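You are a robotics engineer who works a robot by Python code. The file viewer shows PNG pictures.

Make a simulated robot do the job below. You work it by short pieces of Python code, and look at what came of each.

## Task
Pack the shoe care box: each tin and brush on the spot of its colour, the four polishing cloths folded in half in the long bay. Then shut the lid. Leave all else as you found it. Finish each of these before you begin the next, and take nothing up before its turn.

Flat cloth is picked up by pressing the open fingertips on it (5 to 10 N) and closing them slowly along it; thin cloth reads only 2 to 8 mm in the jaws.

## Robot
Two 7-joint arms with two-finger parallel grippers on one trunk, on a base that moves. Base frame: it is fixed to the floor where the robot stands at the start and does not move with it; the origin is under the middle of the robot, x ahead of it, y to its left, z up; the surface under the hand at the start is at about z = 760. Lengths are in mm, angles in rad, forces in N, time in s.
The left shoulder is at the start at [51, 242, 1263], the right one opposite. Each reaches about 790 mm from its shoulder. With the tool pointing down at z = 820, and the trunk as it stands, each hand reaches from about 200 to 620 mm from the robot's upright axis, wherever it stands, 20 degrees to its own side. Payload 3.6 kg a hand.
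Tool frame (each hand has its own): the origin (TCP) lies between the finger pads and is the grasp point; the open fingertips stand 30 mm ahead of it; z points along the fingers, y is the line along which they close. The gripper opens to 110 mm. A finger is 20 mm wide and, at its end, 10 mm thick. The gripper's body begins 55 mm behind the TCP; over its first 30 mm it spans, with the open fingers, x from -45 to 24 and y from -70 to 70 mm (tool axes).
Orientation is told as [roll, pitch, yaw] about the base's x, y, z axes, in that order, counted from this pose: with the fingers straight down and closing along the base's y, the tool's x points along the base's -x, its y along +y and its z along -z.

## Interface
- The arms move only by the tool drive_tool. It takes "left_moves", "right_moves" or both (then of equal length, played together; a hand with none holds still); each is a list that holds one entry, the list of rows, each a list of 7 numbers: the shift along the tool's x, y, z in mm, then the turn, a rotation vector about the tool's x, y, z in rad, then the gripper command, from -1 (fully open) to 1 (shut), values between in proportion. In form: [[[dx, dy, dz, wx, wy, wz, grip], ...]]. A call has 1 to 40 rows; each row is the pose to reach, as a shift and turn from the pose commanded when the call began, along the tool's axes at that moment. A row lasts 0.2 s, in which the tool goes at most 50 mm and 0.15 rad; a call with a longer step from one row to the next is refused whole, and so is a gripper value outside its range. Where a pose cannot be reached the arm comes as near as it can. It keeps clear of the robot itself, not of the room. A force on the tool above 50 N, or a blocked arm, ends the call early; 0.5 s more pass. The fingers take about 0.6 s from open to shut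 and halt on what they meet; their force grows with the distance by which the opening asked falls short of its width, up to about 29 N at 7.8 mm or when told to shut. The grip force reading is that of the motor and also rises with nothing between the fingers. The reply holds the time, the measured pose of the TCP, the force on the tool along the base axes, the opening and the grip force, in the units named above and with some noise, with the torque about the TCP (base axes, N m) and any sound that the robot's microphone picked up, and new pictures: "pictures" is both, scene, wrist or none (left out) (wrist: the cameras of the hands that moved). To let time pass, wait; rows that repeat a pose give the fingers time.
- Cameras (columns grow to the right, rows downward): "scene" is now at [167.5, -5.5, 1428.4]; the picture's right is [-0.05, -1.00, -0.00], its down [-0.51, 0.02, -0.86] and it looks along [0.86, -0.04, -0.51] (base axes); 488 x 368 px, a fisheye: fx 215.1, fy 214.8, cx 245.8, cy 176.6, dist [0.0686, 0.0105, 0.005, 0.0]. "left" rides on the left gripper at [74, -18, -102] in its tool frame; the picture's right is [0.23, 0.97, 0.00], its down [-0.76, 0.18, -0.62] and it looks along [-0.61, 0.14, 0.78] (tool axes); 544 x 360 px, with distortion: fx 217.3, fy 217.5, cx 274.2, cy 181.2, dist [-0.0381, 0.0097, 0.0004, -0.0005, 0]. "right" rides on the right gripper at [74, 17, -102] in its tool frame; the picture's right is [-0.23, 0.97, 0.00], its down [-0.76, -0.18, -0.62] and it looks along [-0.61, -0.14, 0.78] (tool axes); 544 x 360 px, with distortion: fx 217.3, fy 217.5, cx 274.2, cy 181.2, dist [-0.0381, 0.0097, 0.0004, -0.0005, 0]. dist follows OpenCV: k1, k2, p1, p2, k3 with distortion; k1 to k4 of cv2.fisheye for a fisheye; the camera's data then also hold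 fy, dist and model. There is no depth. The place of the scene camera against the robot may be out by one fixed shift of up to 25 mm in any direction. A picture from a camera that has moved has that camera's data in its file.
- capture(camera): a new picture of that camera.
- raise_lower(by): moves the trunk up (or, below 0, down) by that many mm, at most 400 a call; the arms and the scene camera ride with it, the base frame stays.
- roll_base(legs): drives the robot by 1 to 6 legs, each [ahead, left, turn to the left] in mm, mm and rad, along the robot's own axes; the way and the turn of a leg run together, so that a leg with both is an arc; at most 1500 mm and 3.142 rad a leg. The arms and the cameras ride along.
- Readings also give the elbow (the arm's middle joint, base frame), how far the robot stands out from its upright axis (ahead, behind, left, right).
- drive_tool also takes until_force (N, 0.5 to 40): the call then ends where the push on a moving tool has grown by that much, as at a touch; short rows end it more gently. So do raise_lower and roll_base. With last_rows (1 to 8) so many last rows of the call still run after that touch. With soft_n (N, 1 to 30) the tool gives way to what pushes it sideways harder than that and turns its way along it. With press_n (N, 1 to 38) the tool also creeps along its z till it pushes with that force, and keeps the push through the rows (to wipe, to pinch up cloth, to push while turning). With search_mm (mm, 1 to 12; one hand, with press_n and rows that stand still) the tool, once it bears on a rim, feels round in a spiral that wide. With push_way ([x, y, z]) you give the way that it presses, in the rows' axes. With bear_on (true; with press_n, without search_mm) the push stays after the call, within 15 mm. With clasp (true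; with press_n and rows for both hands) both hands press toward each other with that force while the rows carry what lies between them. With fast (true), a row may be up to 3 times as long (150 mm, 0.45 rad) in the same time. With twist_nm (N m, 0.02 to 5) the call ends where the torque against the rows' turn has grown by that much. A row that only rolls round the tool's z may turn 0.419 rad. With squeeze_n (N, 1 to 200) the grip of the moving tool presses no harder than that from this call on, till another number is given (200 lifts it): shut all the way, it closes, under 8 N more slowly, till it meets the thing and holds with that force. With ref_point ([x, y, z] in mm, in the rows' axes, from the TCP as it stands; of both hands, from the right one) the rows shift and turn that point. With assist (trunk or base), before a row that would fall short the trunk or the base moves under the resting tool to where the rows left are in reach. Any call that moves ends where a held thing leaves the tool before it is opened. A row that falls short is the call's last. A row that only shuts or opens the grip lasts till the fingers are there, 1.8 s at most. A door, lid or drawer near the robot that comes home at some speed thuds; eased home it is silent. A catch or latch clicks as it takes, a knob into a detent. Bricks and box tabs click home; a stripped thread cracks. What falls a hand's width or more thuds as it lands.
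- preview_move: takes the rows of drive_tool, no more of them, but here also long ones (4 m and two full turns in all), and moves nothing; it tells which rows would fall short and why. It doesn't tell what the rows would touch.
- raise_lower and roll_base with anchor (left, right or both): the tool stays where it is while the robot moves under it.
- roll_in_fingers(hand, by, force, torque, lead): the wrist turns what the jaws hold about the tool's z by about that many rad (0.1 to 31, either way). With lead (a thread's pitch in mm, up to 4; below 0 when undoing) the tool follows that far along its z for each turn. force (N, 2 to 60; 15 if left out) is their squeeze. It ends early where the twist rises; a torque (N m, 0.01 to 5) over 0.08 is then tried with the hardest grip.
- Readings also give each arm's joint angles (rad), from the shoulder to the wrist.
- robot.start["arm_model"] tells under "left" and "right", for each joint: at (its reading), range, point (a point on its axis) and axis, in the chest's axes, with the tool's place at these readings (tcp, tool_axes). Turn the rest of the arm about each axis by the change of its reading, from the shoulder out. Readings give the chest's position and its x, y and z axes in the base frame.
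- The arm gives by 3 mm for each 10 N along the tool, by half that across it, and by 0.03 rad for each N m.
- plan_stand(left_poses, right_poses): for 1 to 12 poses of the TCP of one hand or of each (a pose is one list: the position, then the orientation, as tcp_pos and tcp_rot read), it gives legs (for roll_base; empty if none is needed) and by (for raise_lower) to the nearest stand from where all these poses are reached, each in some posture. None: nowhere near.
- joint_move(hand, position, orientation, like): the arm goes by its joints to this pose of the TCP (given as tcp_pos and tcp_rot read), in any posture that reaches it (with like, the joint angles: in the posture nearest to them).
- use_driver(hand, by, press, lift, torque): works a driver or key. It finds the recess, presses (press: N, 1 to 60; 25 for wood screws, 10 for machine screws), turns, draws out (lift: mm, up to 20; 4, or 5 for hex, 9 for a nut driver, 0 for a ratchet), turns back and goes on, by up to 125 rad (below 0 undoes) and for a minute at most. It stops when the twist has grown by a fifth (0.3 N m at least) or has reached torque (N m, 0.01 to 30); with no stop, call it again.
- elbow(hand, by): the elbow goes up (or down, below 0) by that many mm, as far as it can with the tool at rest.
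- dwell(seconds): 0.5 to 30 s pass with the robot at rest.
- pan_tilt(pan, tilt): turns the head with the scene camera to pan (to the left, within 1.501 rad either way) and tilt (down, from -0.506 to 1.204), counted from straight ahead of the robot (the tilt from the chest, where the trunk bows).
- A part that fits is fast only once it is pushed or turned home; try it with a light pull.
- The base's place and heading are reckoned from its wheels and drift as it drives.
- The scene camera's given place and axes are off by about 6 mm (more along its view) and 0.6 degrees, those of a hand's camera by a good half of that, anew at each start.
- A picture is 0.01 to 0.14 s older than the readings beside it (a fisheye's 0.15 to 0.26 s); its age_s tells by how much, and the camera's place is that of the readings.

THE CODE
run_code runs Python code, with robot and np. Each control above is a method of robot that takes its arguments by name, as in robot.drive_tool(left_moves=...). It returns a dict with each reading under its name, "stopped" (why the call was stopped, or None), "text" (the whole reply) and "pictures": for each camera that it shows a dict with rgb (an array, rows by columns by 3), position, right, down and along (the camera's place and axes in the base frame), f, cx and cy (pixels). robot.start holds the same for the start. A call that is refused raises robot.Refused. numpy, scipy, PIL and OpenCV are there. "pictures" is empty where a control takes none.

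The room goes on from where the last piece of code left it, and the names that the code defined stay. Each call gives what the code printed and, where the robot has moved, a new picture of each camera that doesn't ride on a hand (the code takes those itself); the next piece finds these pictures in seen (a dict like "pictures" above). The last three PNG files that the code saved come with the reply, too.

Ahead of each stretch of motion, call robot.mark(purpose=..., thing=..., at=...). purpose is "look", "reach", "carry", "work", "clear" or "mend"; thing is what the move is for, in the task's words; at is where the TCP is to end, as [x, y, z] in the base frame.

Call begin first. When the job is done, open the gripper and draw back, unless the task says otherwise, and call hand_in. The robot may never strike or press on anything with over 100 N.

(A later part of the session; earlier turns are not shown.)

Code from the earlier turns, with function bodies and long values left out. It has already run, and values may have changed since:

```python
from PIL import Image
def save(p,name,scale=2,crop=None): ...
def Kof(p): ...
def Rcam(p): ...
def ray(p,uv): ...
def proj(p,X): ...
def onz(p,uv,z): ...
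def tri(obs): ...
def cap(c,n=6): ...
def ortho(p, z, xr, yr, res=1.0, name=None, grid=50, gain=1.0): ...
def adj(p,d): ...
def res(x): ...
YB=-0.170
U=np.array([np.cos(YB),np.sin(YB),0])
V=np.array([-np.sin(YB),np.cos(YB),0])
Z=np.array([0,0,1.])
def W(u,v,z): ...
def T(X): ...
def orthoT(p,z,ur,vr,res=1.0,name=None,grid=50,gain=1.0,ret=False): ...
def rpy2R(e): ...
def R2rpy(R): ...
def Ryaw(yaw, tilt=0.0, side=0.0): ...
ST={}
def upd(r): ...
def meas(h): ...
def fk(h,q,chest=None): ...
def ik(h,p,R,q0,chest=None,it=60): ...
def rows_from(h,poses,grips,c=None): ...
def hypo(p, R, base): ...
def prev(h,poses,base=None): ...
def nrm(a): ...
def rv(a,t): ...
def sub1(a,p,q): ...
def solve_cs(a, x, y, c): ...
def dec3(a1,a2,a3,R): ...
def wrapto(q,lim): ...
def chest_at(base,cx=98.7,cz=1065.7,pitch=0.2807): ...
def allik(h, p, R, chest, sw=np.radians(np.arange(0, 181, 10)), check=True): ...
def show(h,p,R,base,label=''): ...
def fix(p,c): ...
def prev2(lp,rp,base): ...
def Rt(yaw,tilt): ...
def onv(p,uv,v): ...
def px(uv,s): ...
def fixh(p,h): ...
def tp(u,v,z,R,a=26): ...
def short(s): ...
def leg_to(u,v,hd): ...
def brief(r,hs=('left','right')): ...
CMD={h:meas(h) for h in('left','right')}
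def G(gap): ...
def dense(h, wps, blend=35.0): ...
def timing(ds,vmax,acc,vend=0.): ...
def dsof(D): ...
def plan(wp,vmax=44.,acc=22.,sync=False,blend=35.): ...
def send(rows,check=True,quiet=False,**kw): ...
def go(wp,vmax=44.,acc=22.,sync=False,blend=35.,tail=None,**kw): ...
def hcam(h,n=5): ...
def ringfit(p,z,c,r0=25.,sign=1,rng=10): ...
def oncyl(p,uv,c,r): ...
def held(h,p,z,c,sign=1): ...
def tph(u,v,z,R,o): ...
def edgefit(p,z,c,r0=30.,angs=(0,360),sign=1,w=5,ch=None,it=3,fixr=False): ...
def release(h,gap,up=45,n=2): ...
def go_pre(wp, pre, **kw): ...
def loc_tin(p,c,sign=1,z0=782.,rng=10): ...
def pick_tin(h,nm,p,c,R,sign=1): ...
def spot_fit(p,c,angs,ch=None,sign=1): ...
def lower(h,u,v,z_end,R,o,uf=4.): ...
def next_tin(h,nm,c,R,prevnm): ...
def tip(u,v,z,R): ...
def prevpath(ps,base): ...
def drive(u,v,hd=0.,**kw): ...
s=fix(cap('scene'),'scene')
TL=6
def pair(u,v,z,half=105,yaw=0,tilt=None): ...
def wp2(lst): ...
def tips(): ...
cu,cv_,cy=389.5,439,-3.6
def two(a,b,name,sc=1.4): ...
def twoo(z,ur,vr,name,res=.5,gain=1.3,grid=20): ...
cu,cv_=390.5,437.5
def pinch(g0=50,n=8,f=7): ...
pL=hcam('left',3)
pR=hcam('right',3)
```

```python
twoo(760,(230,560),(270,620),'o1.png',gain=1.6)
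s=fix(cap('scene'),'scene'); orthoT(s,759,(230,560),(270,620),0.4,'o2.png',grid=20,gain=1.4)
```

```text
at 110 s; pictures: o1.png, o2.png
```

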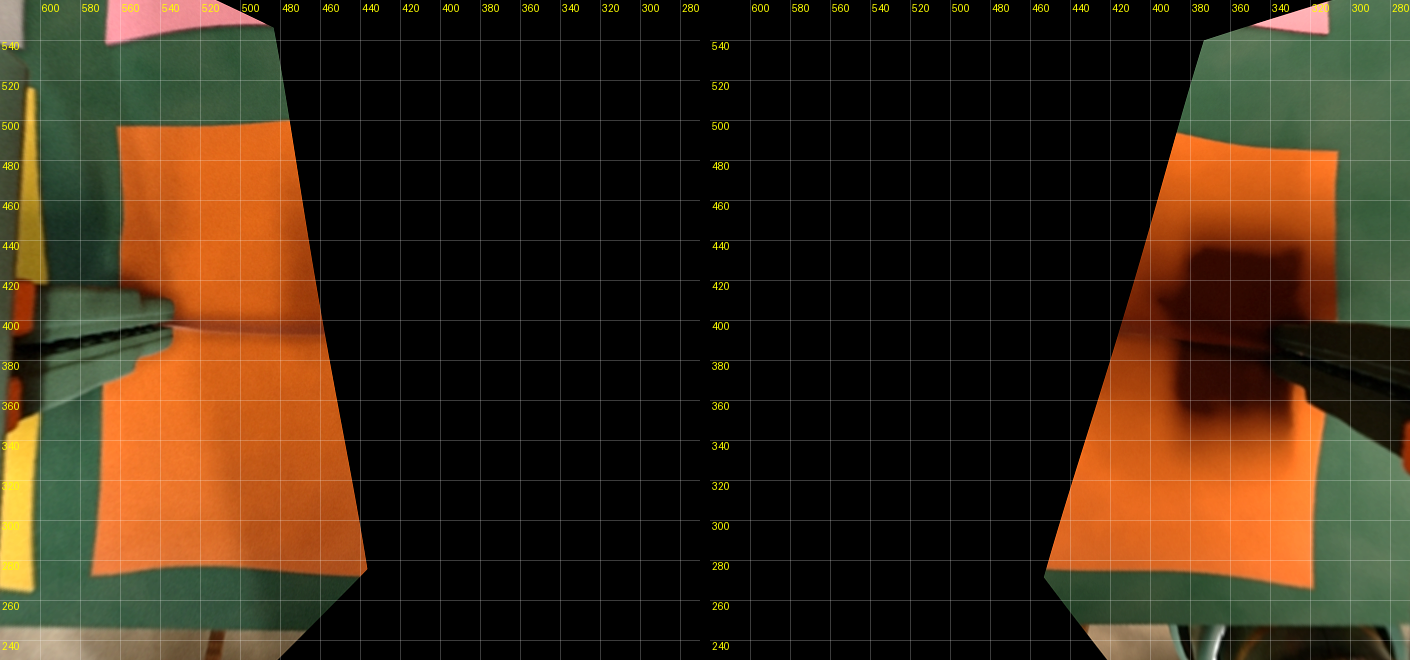

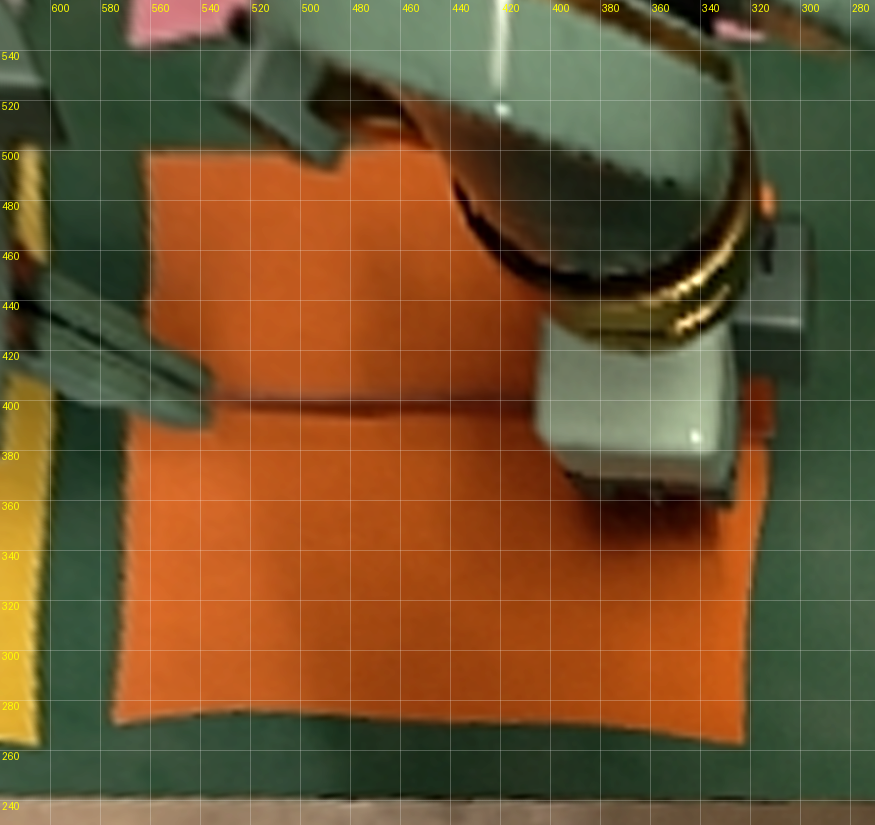

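```python
def rolled(h,du,dz,ang,base=None):
    p0,Rc=base if base is not None else CMD[h]; t=p0+30*Rc[:,2]; R=rv(V,np.radians(ang))@Rc
    return (t+du*U+dz*Z-30*R[:,2],R)
robot.mark(purpose='mend',thing='orange cloth',at=list(CMD['left'][0]))
ext={'left':25,'right':19}
rows={}
for h in ext:
    e=ext[h]; g=G(e+2.5)
    rows[h]=rows_from(h,[rolled(h,0,2,0),rolled(h,-e/4,4,-.8),rolled(h,-e/2,4,-1.5),rolled(h,-e/2,4,-1.5)],[1.0,G(e/2+2.5),g,g])
r=send(rows); print(tips())
pL=hcam('left',3); pR=hcam('right',3); two(pL,pR,'hands.png'); twoo(760,(230,560),(270,620),'o1.png',gain=1.6)
```

```text
left 4 rows; off [-0.   0.8 -3.1] [-0.     0.006 -0.001]
right 4 rows; off [-0.9  0.  -2.6] [-0.002 -0.001 -0.004]
t 111.3 stopped: None base [33.3, 243.9, -0.177] chest [134.9, 225.1, 1064.6]
  left T [384.9 544.  794.4] rpy [-1.3  6.  86.3] F [0.1, 0.1, 0.3] gap 27.4 gf 0.1 q [ 2.09  1.35 -2.13  2.34 -2.13  1.42 -1.04] elb [ 211.  784. 1066.]
  right T [373.6 329.1 794.7] rpy [  1.5   6.3 -93.4] F [0.3, -0.2, 0.4] gap 21.8 gf 0.1 q [ 1.67  0.02 -1.66  1.86 -2.37  1.74 -0.19] elb [ 419.   24. 1000.]
   left joints allow a turn about the tool's z of [1.92, -4.014]
   right joints allow a turn about the tool's z of [3.491, -3.142]
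[array([385.4, 540.8, 764.6]), array([374.6, 332.3, 764.9])]
at 111 s; pictures: scene, hands.png, o1.png
```

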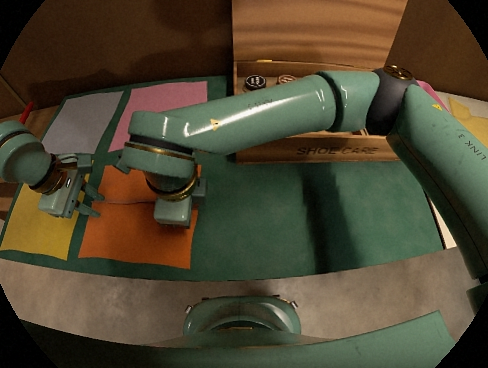

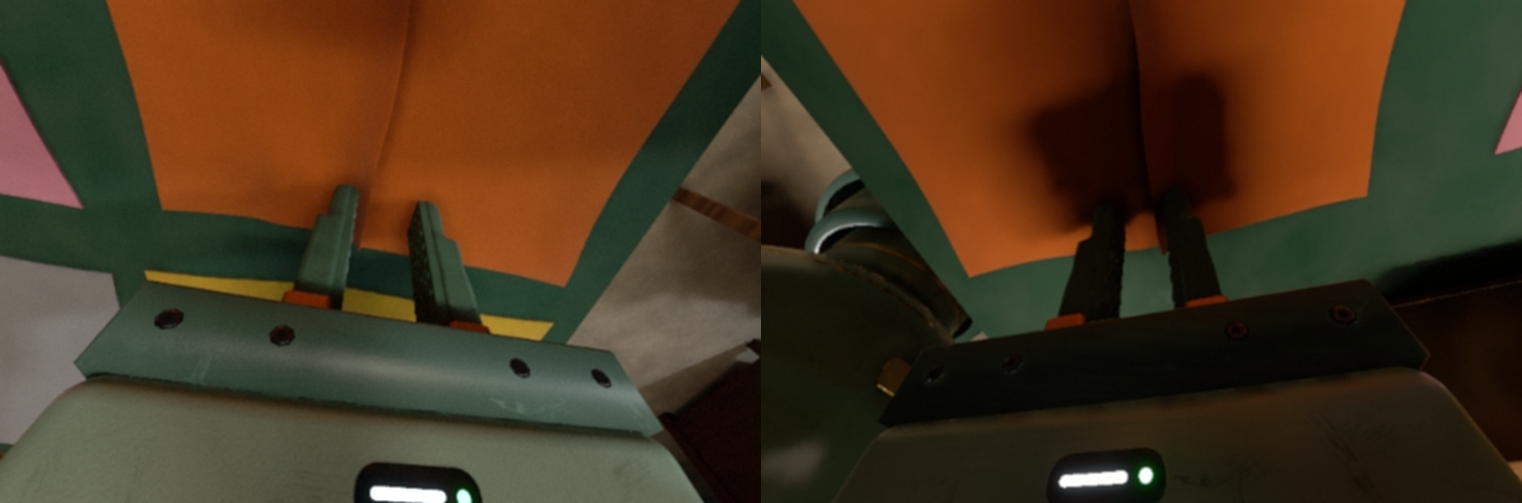

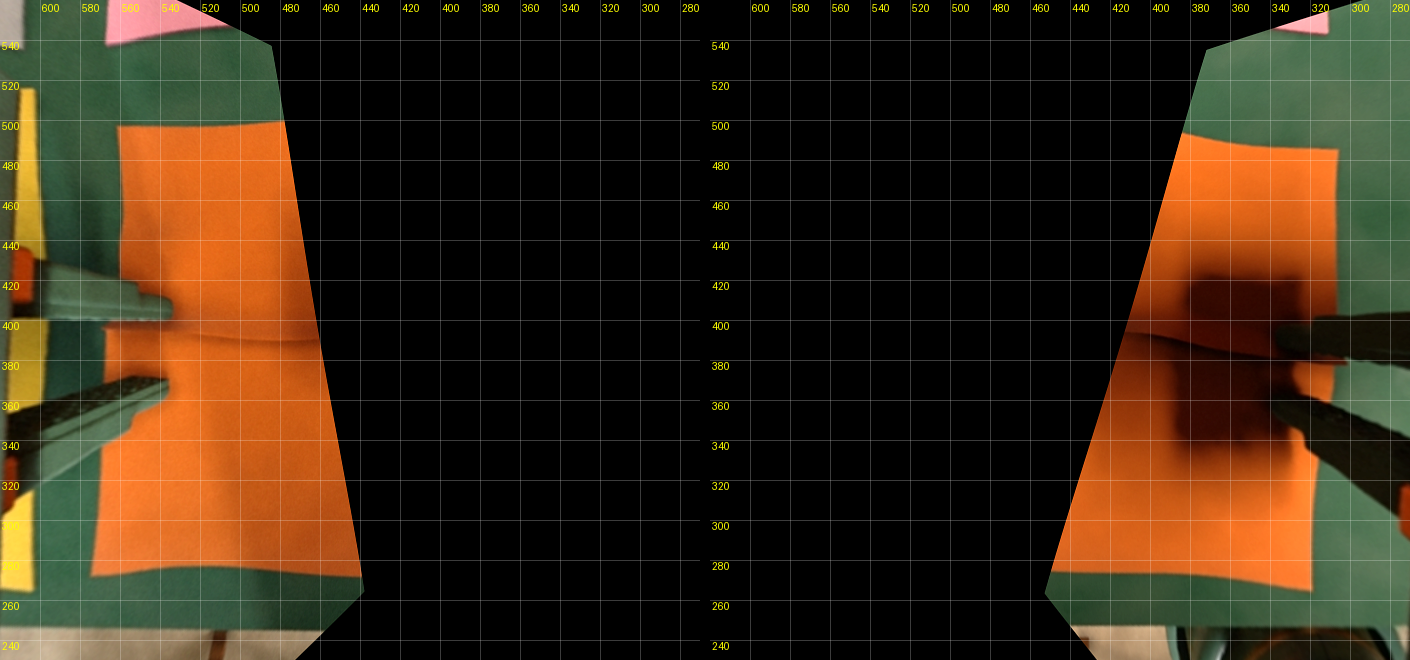

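```python
for h in ext: CMD[h]=meas(h)
rows={}
for h in ext:
    e=ext[h]; n=6; fr=[0,0,0]+[(i+1)/n for i in range(n)]+[1,1]
    rows[h]=rows_from(h,[rolled(h,e/2*f,0,0) for f in fr],[G((e+2.5)*(1-f)) for f in fr])
r=send(rows,press_n=7); print(tips())
pL=hcam('left',3); pR=hcam('right',3); two(pL,pR,'hands.png'); twoo(760,(230,560),(270,620),'o1.png',gain=1.6)
```

```text
left 11 rows; off [-3.5 -1.2 -1. ] [ 0.006 -0.002  0.004]
right 11 rows; off [-1.9  1.4 -1.6] [-0.001  0.003 -0.004]
t 113.7 stopped: None base [33.3, 243.9, -0.177] chest [133.4, 224.9, 1064.6]
  left T [394.  542.8 793.4] rpy [-1.4  5.7 86.6] F [-5.2, 0.3, 6.1] gap 3.6 gf 10.5 q [ 2.07  1.31 -2.12  2.31 -2.12  1.42 -1.03] elb [ 221.  781. 1067.]
  right T [381.2 330.5 793.1] rpy [  1.3   6.2 -93.7] F [-4.1, 0.2, 6.4] gap 2.2 gf 29.0 q [ 1.67  0.02 -1.66  1.83 -2.35  1.72 -0.21] elb [419.  24. 999.]
   left_mean force [-5.23, 0.35, 6.55]
   right_mean force [-4.46, 0.39, 6.76]
   left joints allow a turn about the tool's z of [1.92, -4.014]
   right joints allow a turn about the tool's z of [3.491, -2.967]
[array([394.5, 539.8, 763.6]), array([382.1, 333.6, 763.3])]
at 114 s; pictures: scene, hands.png, o1.png
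```

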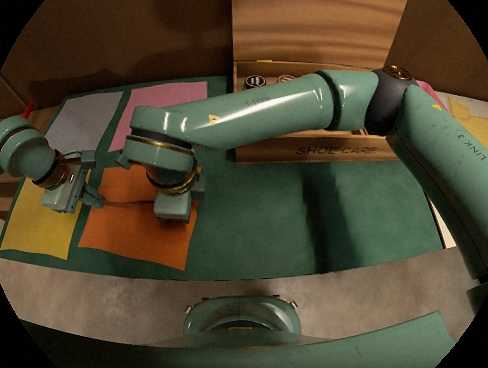

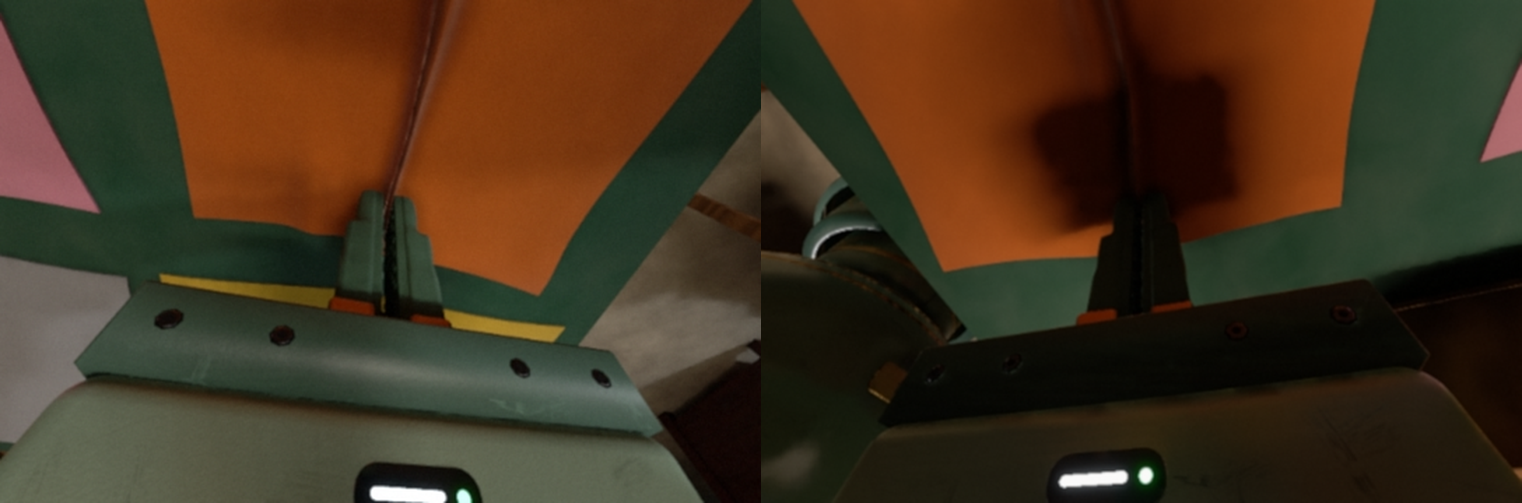

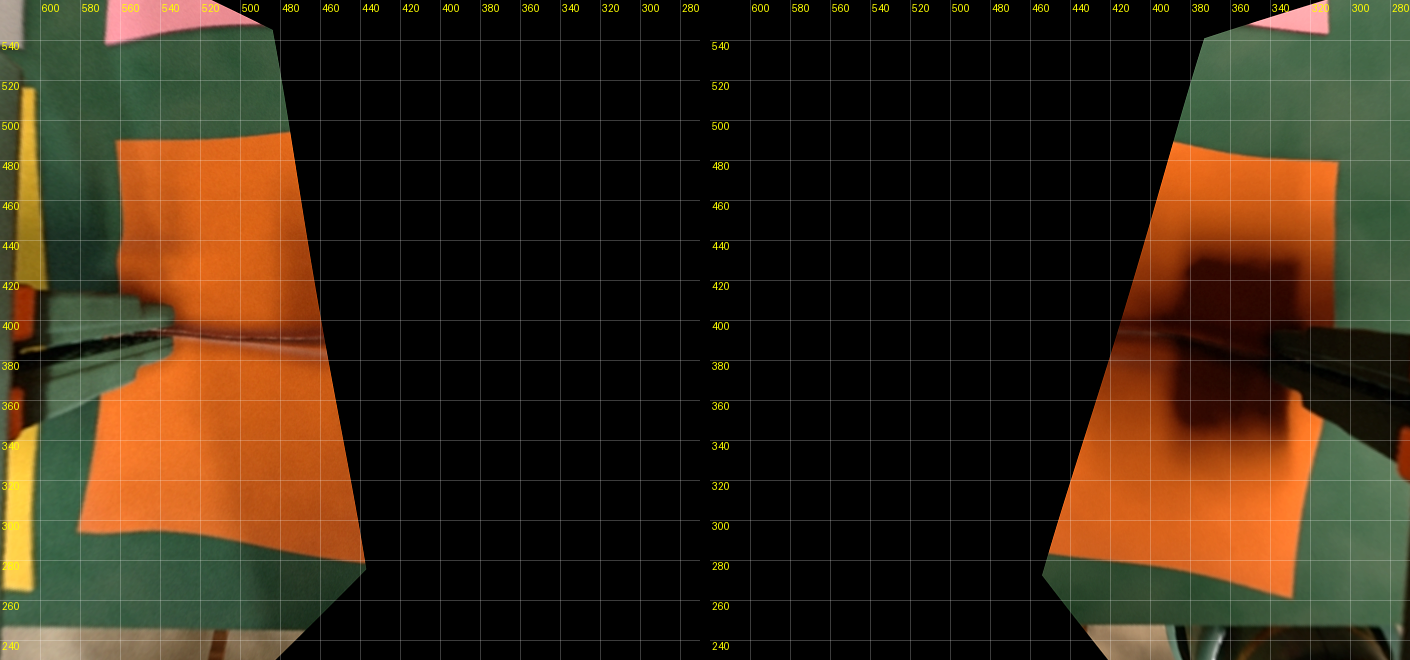

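```python
robot.mark(purpose='carry',thing='orange cloth',at=list(pair(605,80,785)[0][0]))
r=go(wp2([(pair(388.5,436.7,800,half=103.2,yaw=-3.4),1.0),(pair(392,425,905,half=103,yaw=-2),1.0)]),sync=True,vmax=30,acc=14); print(tips())
pL=hcam('left',3); pR=hcam('right',3); two(pL,pR,'hands.png'); save(cap('scene',3),'scene.png',4,(0,60,260,280))
```

```text
left 7 rows; off [ 2.5  0.7 -1.8] [-0.002 -0.007 -0.004]
right 7 rows; off [ 1.5  0.2 -2.7] [ 0.001 -0.     0.006]
t 115.8 stopped: None base [33.3, 243.9, -0.177] chest [134.8, 225.1, 1064.6]
  left T [398.2 531.7 933. ] rpy [-0.4  6.  87.7] F [0.3, 0.1, -0.2] gap 3.6 gf 10.5 q [ 2.35  1.3  -1.88  2.31 -1.89  1.84 -1.19] elb [ 218.  778. 1105.]
  right T [389.8 319.2 932.1] rpy [  0.    6.1 -91.7] F [-0.2, -0.1, -0.4] gap 2.2 gf 28.5 q [ 1.94  0.05 -1.45  1.84 -2.09  1.9  -0.36] elb [ 424.   13. 1090.]
   left joints allow a turn about the tool's z of [1.745, -4.189]
   right joints allow a turn about the tool's z of [3.84, -2.618]
[array([398.3, 528.6, 903.2]), array([389.9, 322.3, 902.3])]
at 118 s; pictures: scene, hands.png, scene.png
```

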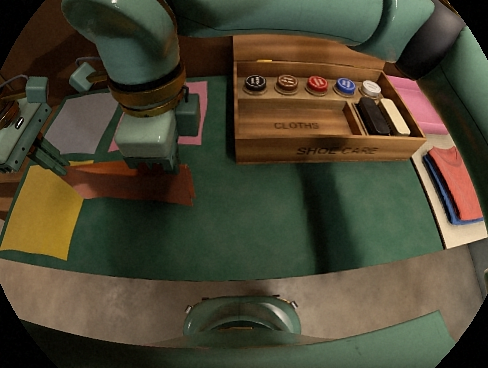

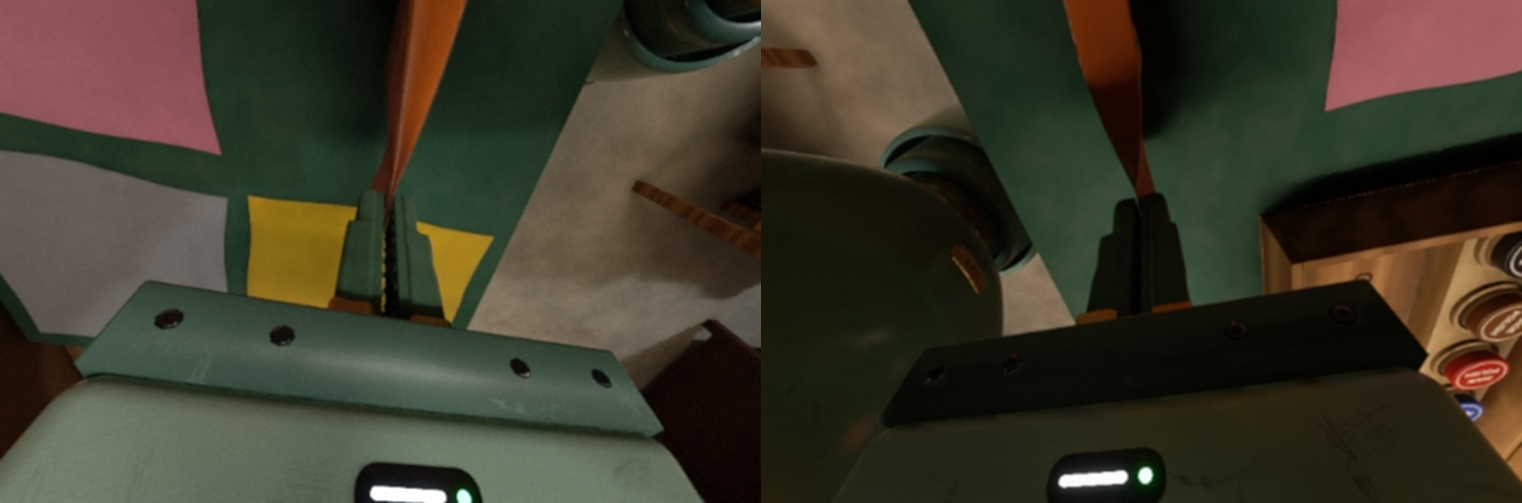

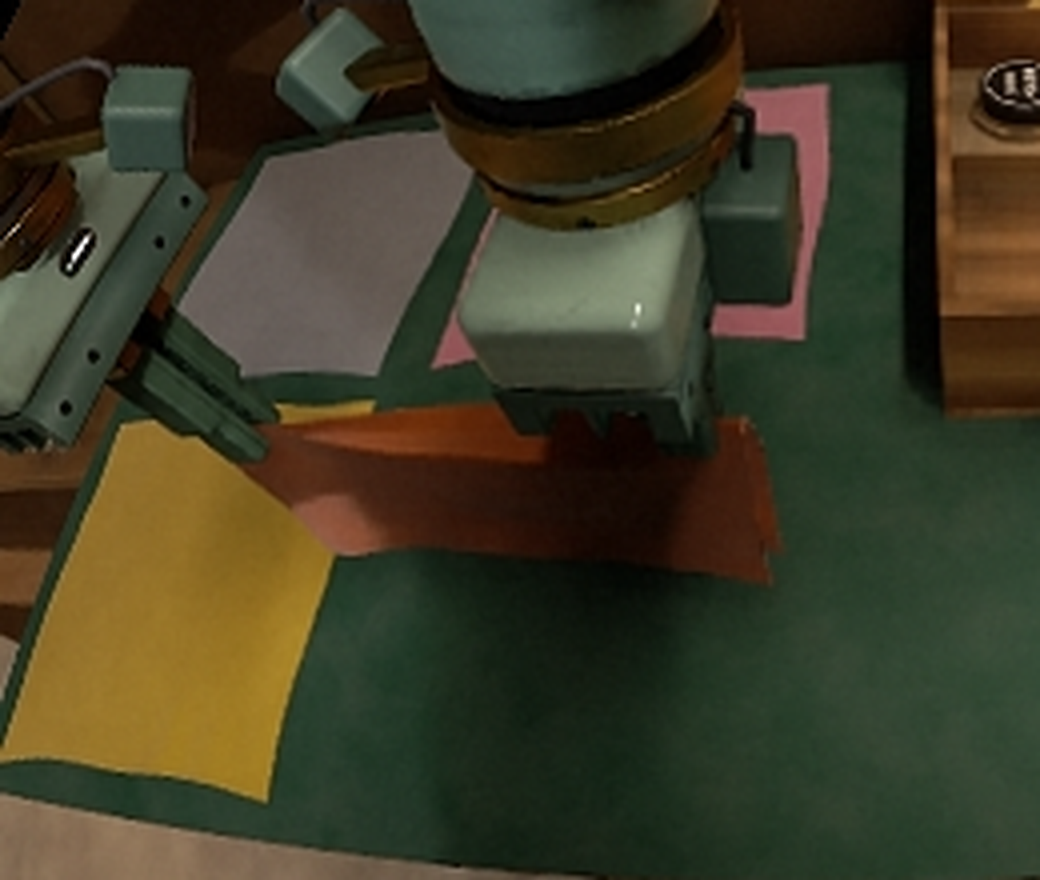

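```python
for h in CMD: CMD[h]=meas(h)
r=go(wp2([(pair(405,100,895,half=103,yaw=0),1.0,60),(pair(455,80,885,half=103,yaw=0),1.0)]),sync=True,vmax=36,acc=12); print(tips())
pL=hcam('left',3); pR=hcam('right',3); two(pL,pR,'hands.png'); twoo(848,(400,680),(-130,280),'o1.png',res=.6,gain=1.6)
s=fix(cap('scene'),'scene'); save(s,'scene.png',3)
```

```text
left 14 rows; off [-0.9 -0.1 -0.2] [-0.004  0.006 -0.003]
right 14 rows; off [-0.8 -1.2  0.6] [-0.003 -0.005 -0.004]
t 121.3 stopped: None base [33.3, 243.9, -0.177] chest [134.3, 224.6, 1065.5]
  left T [454.1 186.  914.6] rpy [ 0.3  6.3 89.8] F [-0.2, 0.3, 0.2] gap 3.6 gf 10.2 q [ 2.12  0.12 -1.72  1.69 -1.78  1.57 -0.5 ] elb [ 418.  492. 1138.]
  right T [454.2 -27.4 915.4] rpy [  0.3   5.9 -90.2] F [-0.1, -0.1, 0.4] gap 2.2 gf 29.0 q [ 1.95  1.13 -1.53  2.11 -2.03  1.91 -1.2 ] elb [ 268. -268. 1077.]
   left joints allow a turn about the tool's z of [2.443, -4.014]
   right joints allow a turn about the tool's z of [4.712, -1.745]
[array([453.9, 182.7, 884.8]), array([454.3, -24.3, 885.6])]
at 127 s; pictures: scene, hands.png, o1.png, scene.png
```

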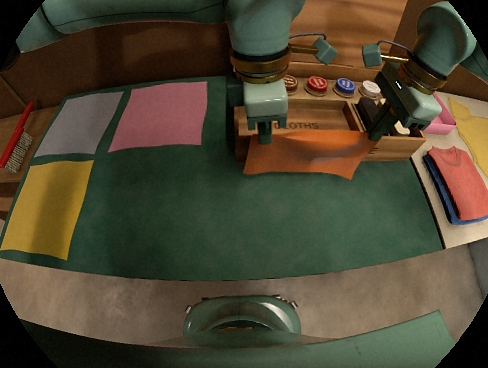

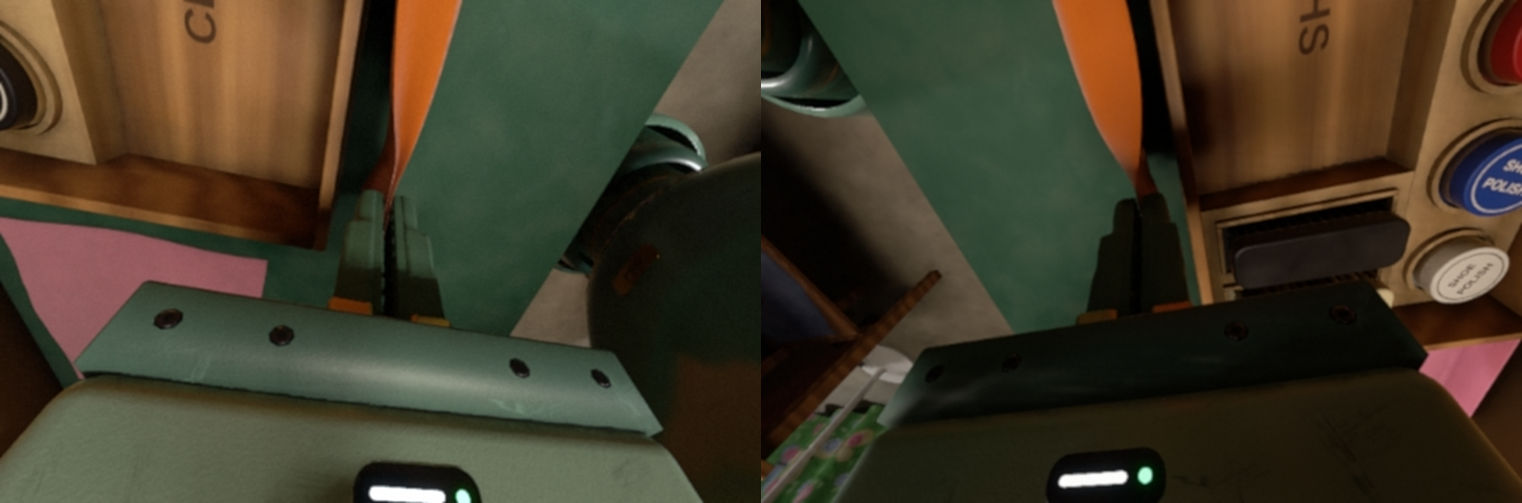

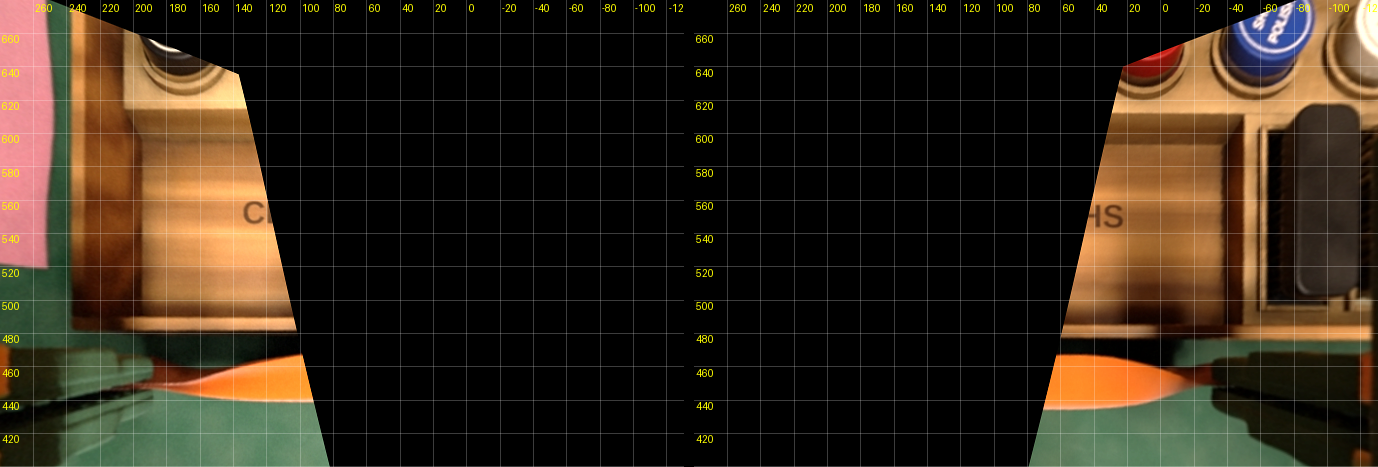

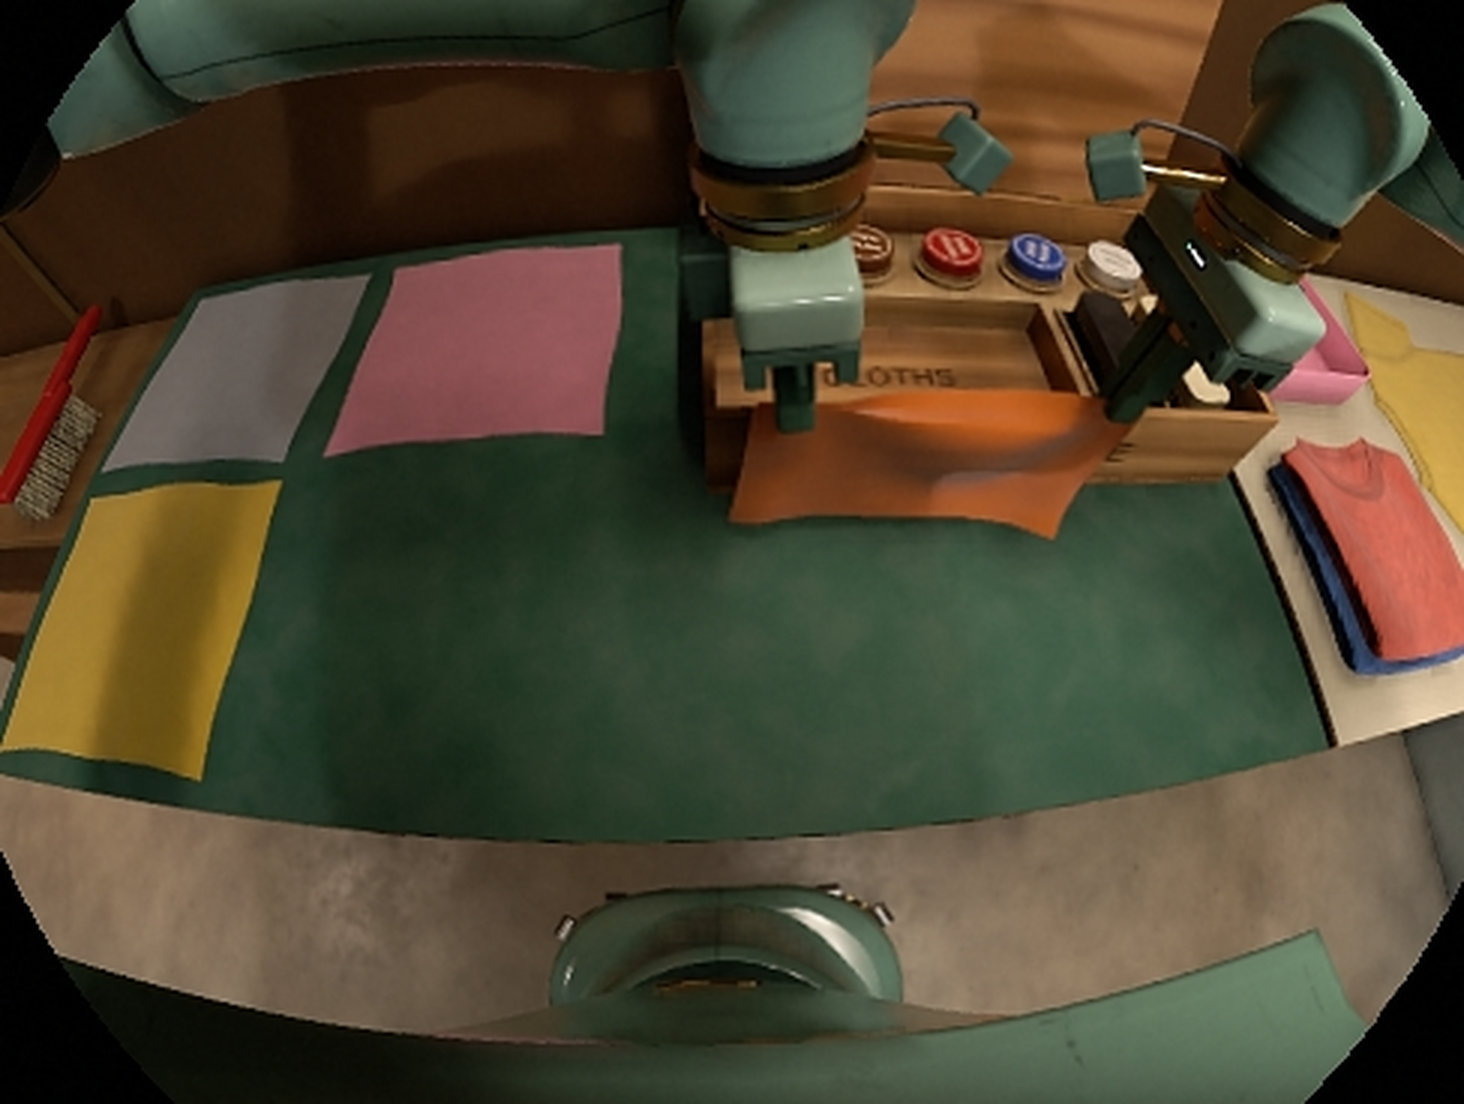

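```python
def lay_path(v,zf,uf=611,half=103,yaw=-1):
    return wp2([(pair(u,v,z,half=half,yaw=yaw),1.0,25) for u,z in [(520,873),(565,849),(uf-15,zf+27),(uf,zf)]])
r=go(lay_path(79,786),sync=True,vmax=18,acc=10); print(tips())
pL=hcam('left',3); pR=hcam('right',3); two(pL,pR,'hands.png'); twoo(771,(460,680),(-100,260),'o1.png',res=.5,gain=1.6)
s=fix(cap('scene'),'scene'); save(s,'scene.png',5,(210,30,440,190))
```

```text
left 13 rows; off [-0.4 -0.7 -0.7] [-0.001  0.005 -0.005]
right 13 rows; off [-0.2 -1.7  0.8] [-0.002 -0.002 -0.005]
t 129.8 stopped: None base [33.3, 243.9, -0.177] chest [134.5, 224.6, 1065.5]
  left T [612.4 184.4 815.1] rpy [ 0.3  6.1 88.8] F [0.0, 0.0, 0.2] gap 3.6 gf 10.1 q [ 1.87 -0.14 -1.86  0.8  -1.73  1.53 -1.13] elb [ 419.  414. 1056.]
  right T [608.9 -28.8 816.6] rpy [  0.1   5.9 -91.3] F [-0.1, 0.0, 0.2] gap 2.2 gf 29.2 q [ 1.76  0.75 -1.59  1.37 -2.06  1.69 -1.46] elb [ 357. -190. 1036.]
   left joints allow a turn about the tool's z of [1.745, -4.189]
   right joints allow a turn about the tool's z of [4.712, -1.571]
[array([612.2, 181.2, 785.3]), array([609.1, -25.7, 786.8])]
at 130 s; pictures: scene, hands.png, o1.png, scene.png
```

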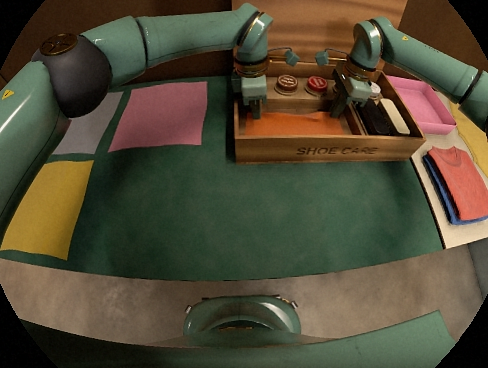

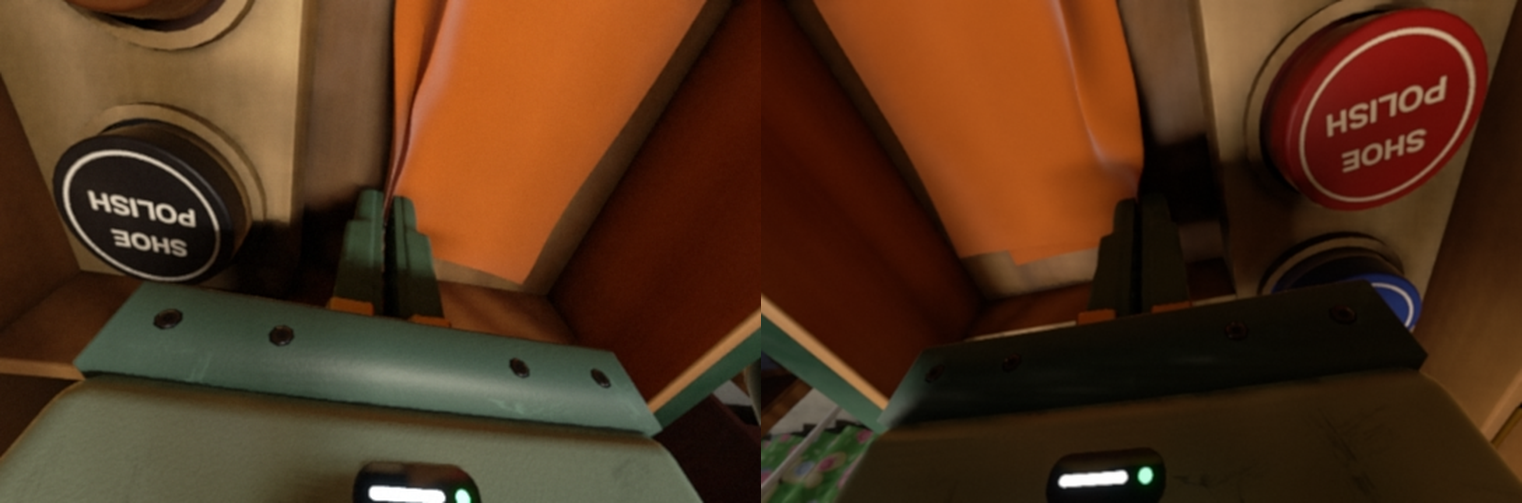

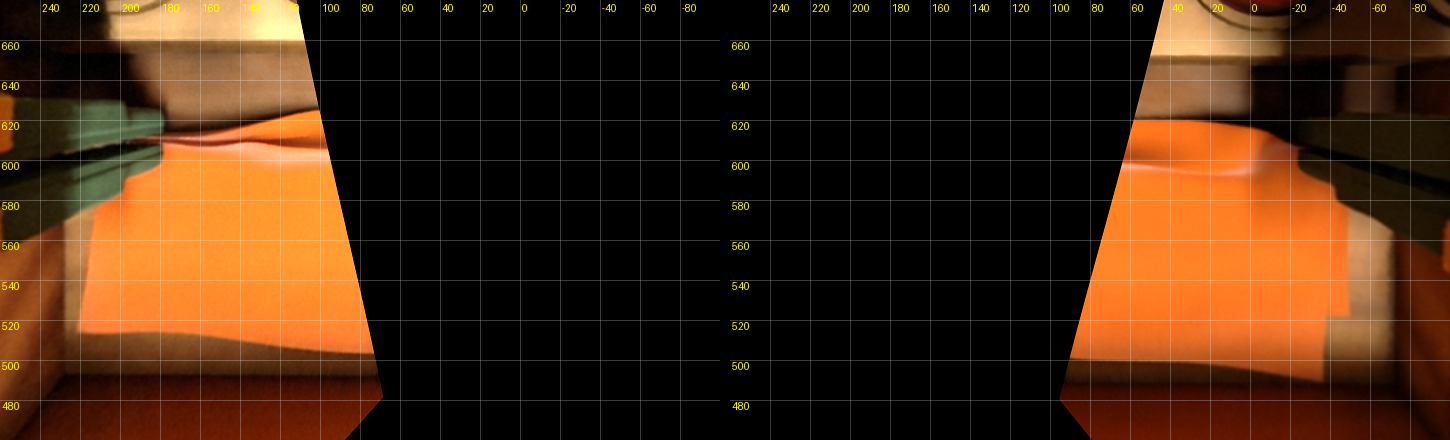

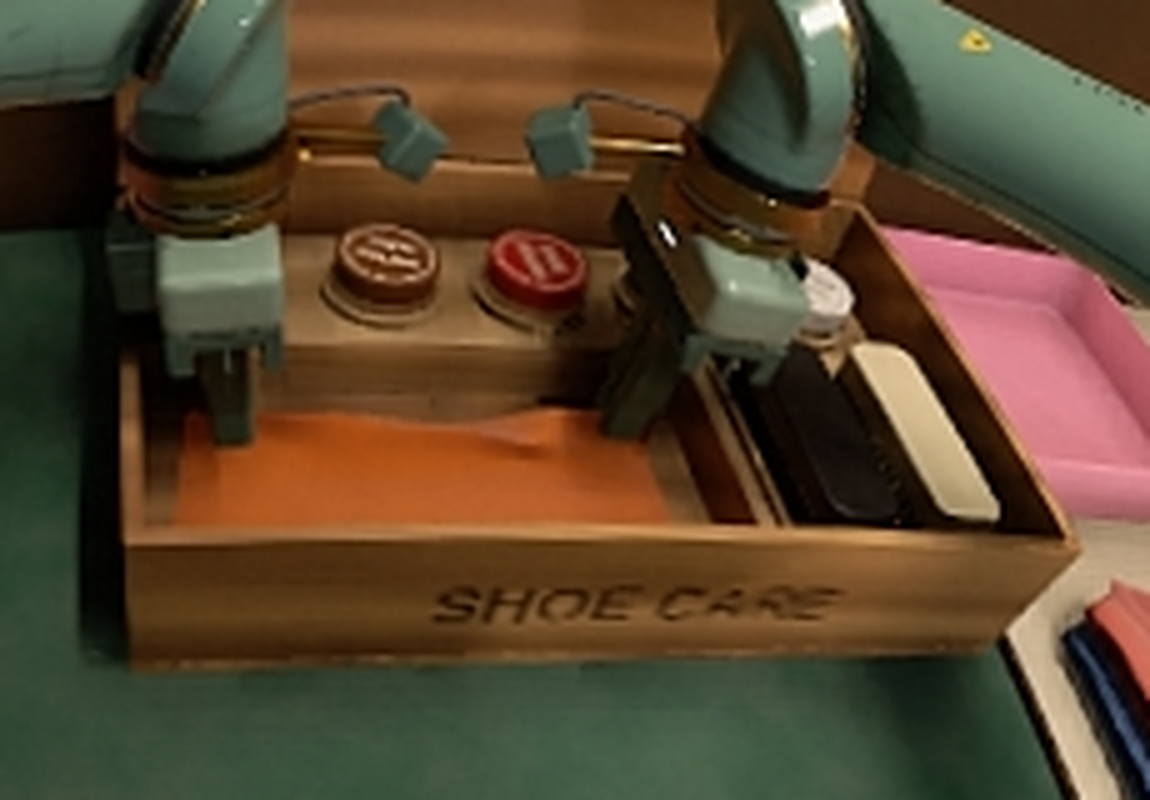

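```python
robot.mark(purpose='clear',thing='orange cloth',at=list(pair(590,79,880)[0][0]))
r=go_pre(wp2([(pair(619,79,800,half=103,yaw=-1),G(24),10),(pair(615,79,850,half=103,yaw=-1),G(30),20),(pair(585,79,880,half=105,yaw=-1),G(40))]),{'left':[G(20),G(24)],'right':[G(20),G(24)]},sync=True,vmax=25,acc=12); print(tips())
pL=hcam('left',4); pR=hcam('right',4); two(pL,pR,'hands.png'); twoo(771,(460,680),(-100,260),'o1.png',res=.5,gain=1.4)
s=fix(cap('scene'),'scene'); save(s,'scene.png',5,(210,30,440,190))
```

```text
left 9 rows; off [-0.6 -0.7 -0.1] [-0.002  0.005 -0.003]
right 9 rows; off [-0.4 -1.6  0.9] [ 0.    -0.    -0.007]
t 132.9 stopped: None base [33.3, 243.9, -0.177] chest [134.5, 224.6, 1065.5]
  left T [586.3 186.4 909.7] rpy [ 0.3  6.2 88.9] F [0.1, 0.1, 0.1] gap 38.6 gf 0.1 q [ 2.06 -0.04 -1.81  1.04 -1.7   1.65 -1.05] elb [ 419.  442. 1119.]
  right T [582.7 -30.8 910.7] rpy [  0.    6.  -91.4] F [0.2, -0.5, 0.5] gap 38.6 gf 0.1 q [ 1.95  0.83 -1.59  1.52 -2.03  1.89 -1.46] elb [ 340. -210. 1083.]
   left joints allow a turn about the tool's z of [1.92, -4.014]
   right joints allow a turn about the tool's z of [4.887, -1.571]
[array([586.1, 183.2, 879.9]), array([582.8, -27.6, 880.9])]
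at 133 s; pictures: scene, hands.png, o1.png, scene.png
```

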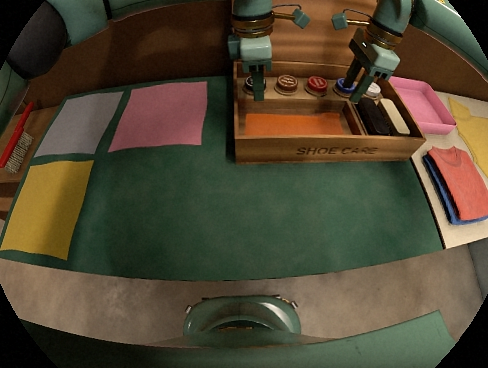

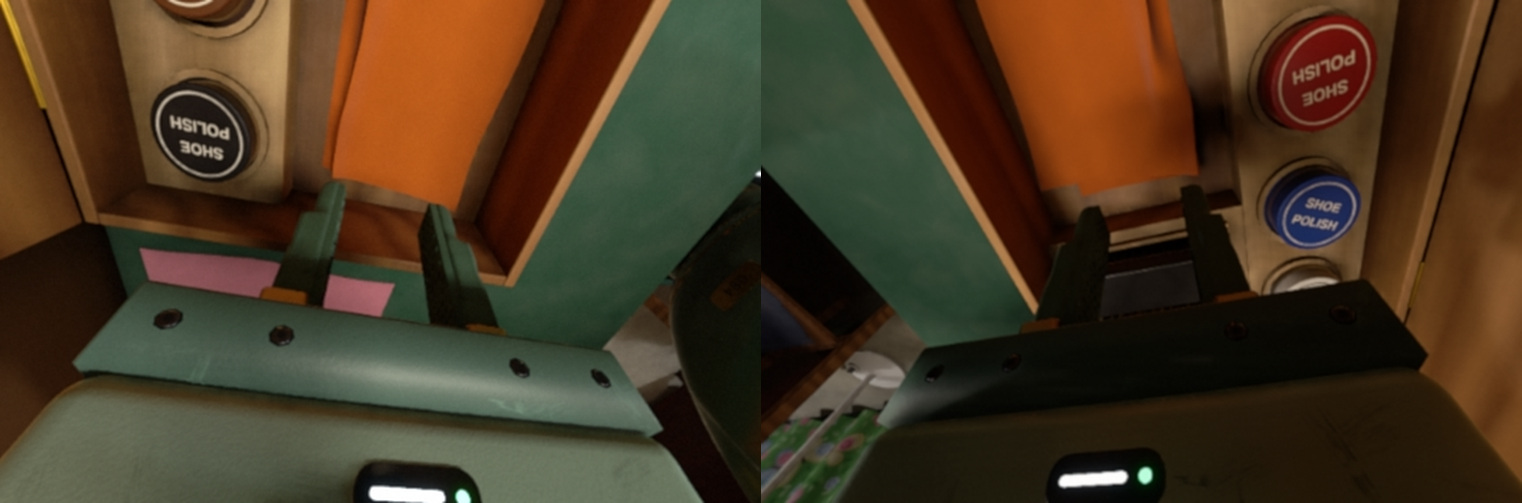

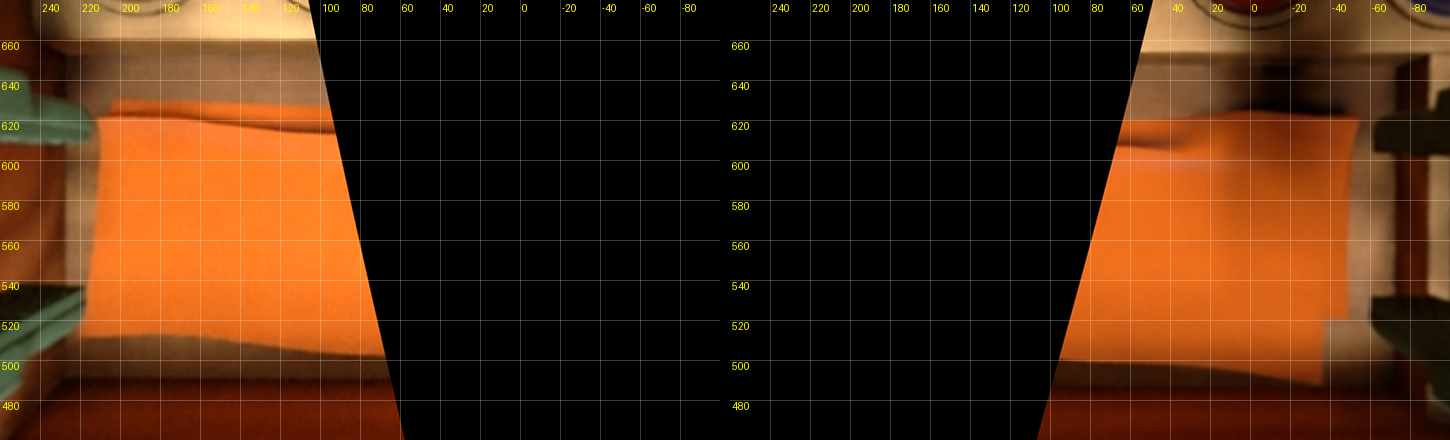

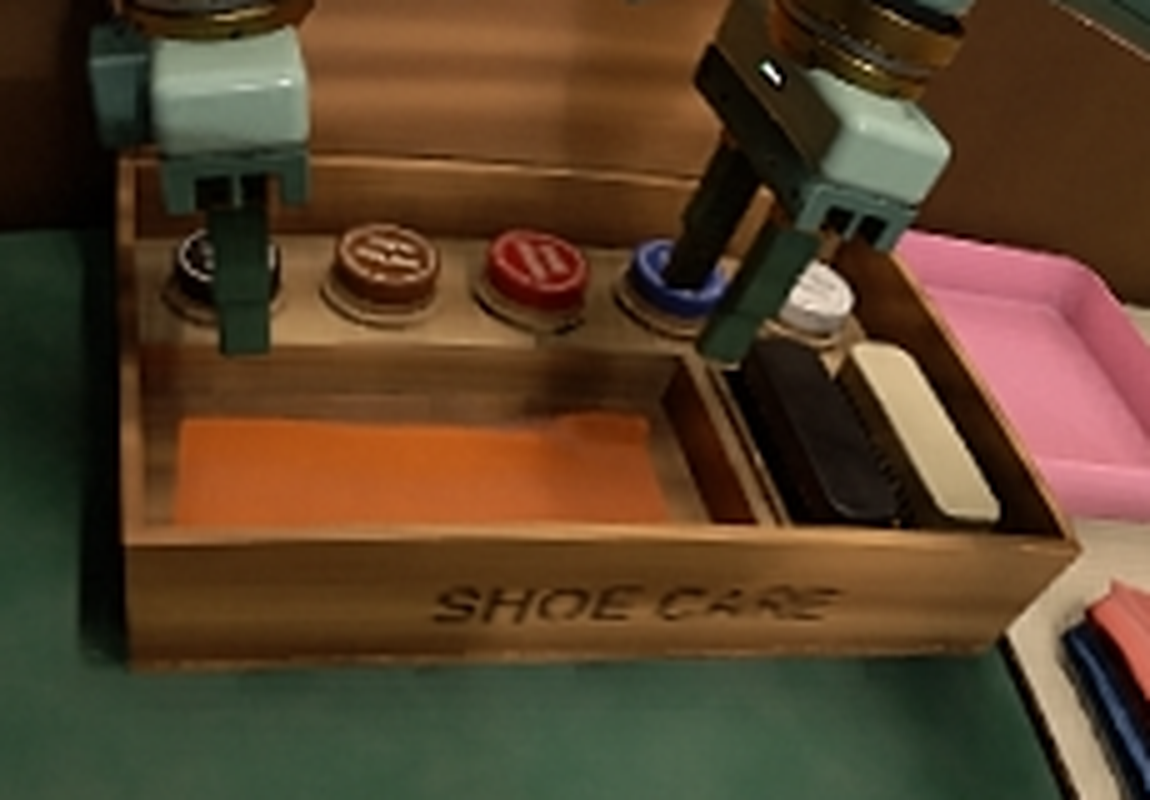

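```python
robot.mark(purpose='mend',thing='orange cloth',at=list(tip(600,-20,775,CMD['right'][1])[0]))
Rr=CMD['right'][1]
go({'right':[tip(575,-20,830,Rr)+(G(4),),tip(575,-20,783,Rr)+(1.0,)]},vmax=30,acc=14)
p0,_=CMD['right']
ps=[(p0,Rr)]*4+[(p0+W(3*(i+1),-.7*(i+1),0),Rr) for i in range(5)]
r=send({'right':rows_from('right',ps,[1.0]*len(ps))},press_n=3); print(tips())
pL=hcam('left',4); pR=hcam('right',4); two(pL,pR,'hands.png'); twoo(771,(460,680),(-100,260),'o1.png',res=.5,gain=1.4)
```

```text
right 6 rows; off [-0.7 -1.   0.9] [-0.002 -0.004 -0.005]
t 134.6 stopped: None base [33.3, 243.9, -0.177] chest [134.5, 224.7, 1065.5]
  right T [574.3 -24.1 813.7] rpy [  0.2   5.9 -91.3] F [0.1, -0.4, 0.2] gap 0.0 gf 21.9 q [ 1.74  0.84 -1.59  1.57 -2.08  1.67 -1.34] elb [ 339. -212. 1035.]
   right joints allow a turn about the tool's z of [4.712, -1.745]
right 9 rows; off [-0.7  0.1 -8.5] [-0.002 -0.002 -0.005]
t 136.7 stopped: None base [33.3, 243.9, -0.177] chest [134.5, 224.8, 1065.5]
  right T [589.3 -26.5 804.3] rpy [  0.1   5.9 -91.3] F [-0.4, -0.1, 1.3] gap 0.0 gf 22.1 q [ 1.73  0.8  -1.6   1.48 -2.06  1.66 -1.38] elb [ 346. -202. 1031.]
   right joints allow a turn about the tool's z of [4.712, -1.571]
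[array([586.2, 183.4, 879.9]), array([589.4, -23.4, 774.5])]
at 137 s; pictures: scene, hands.png, o1.png
```

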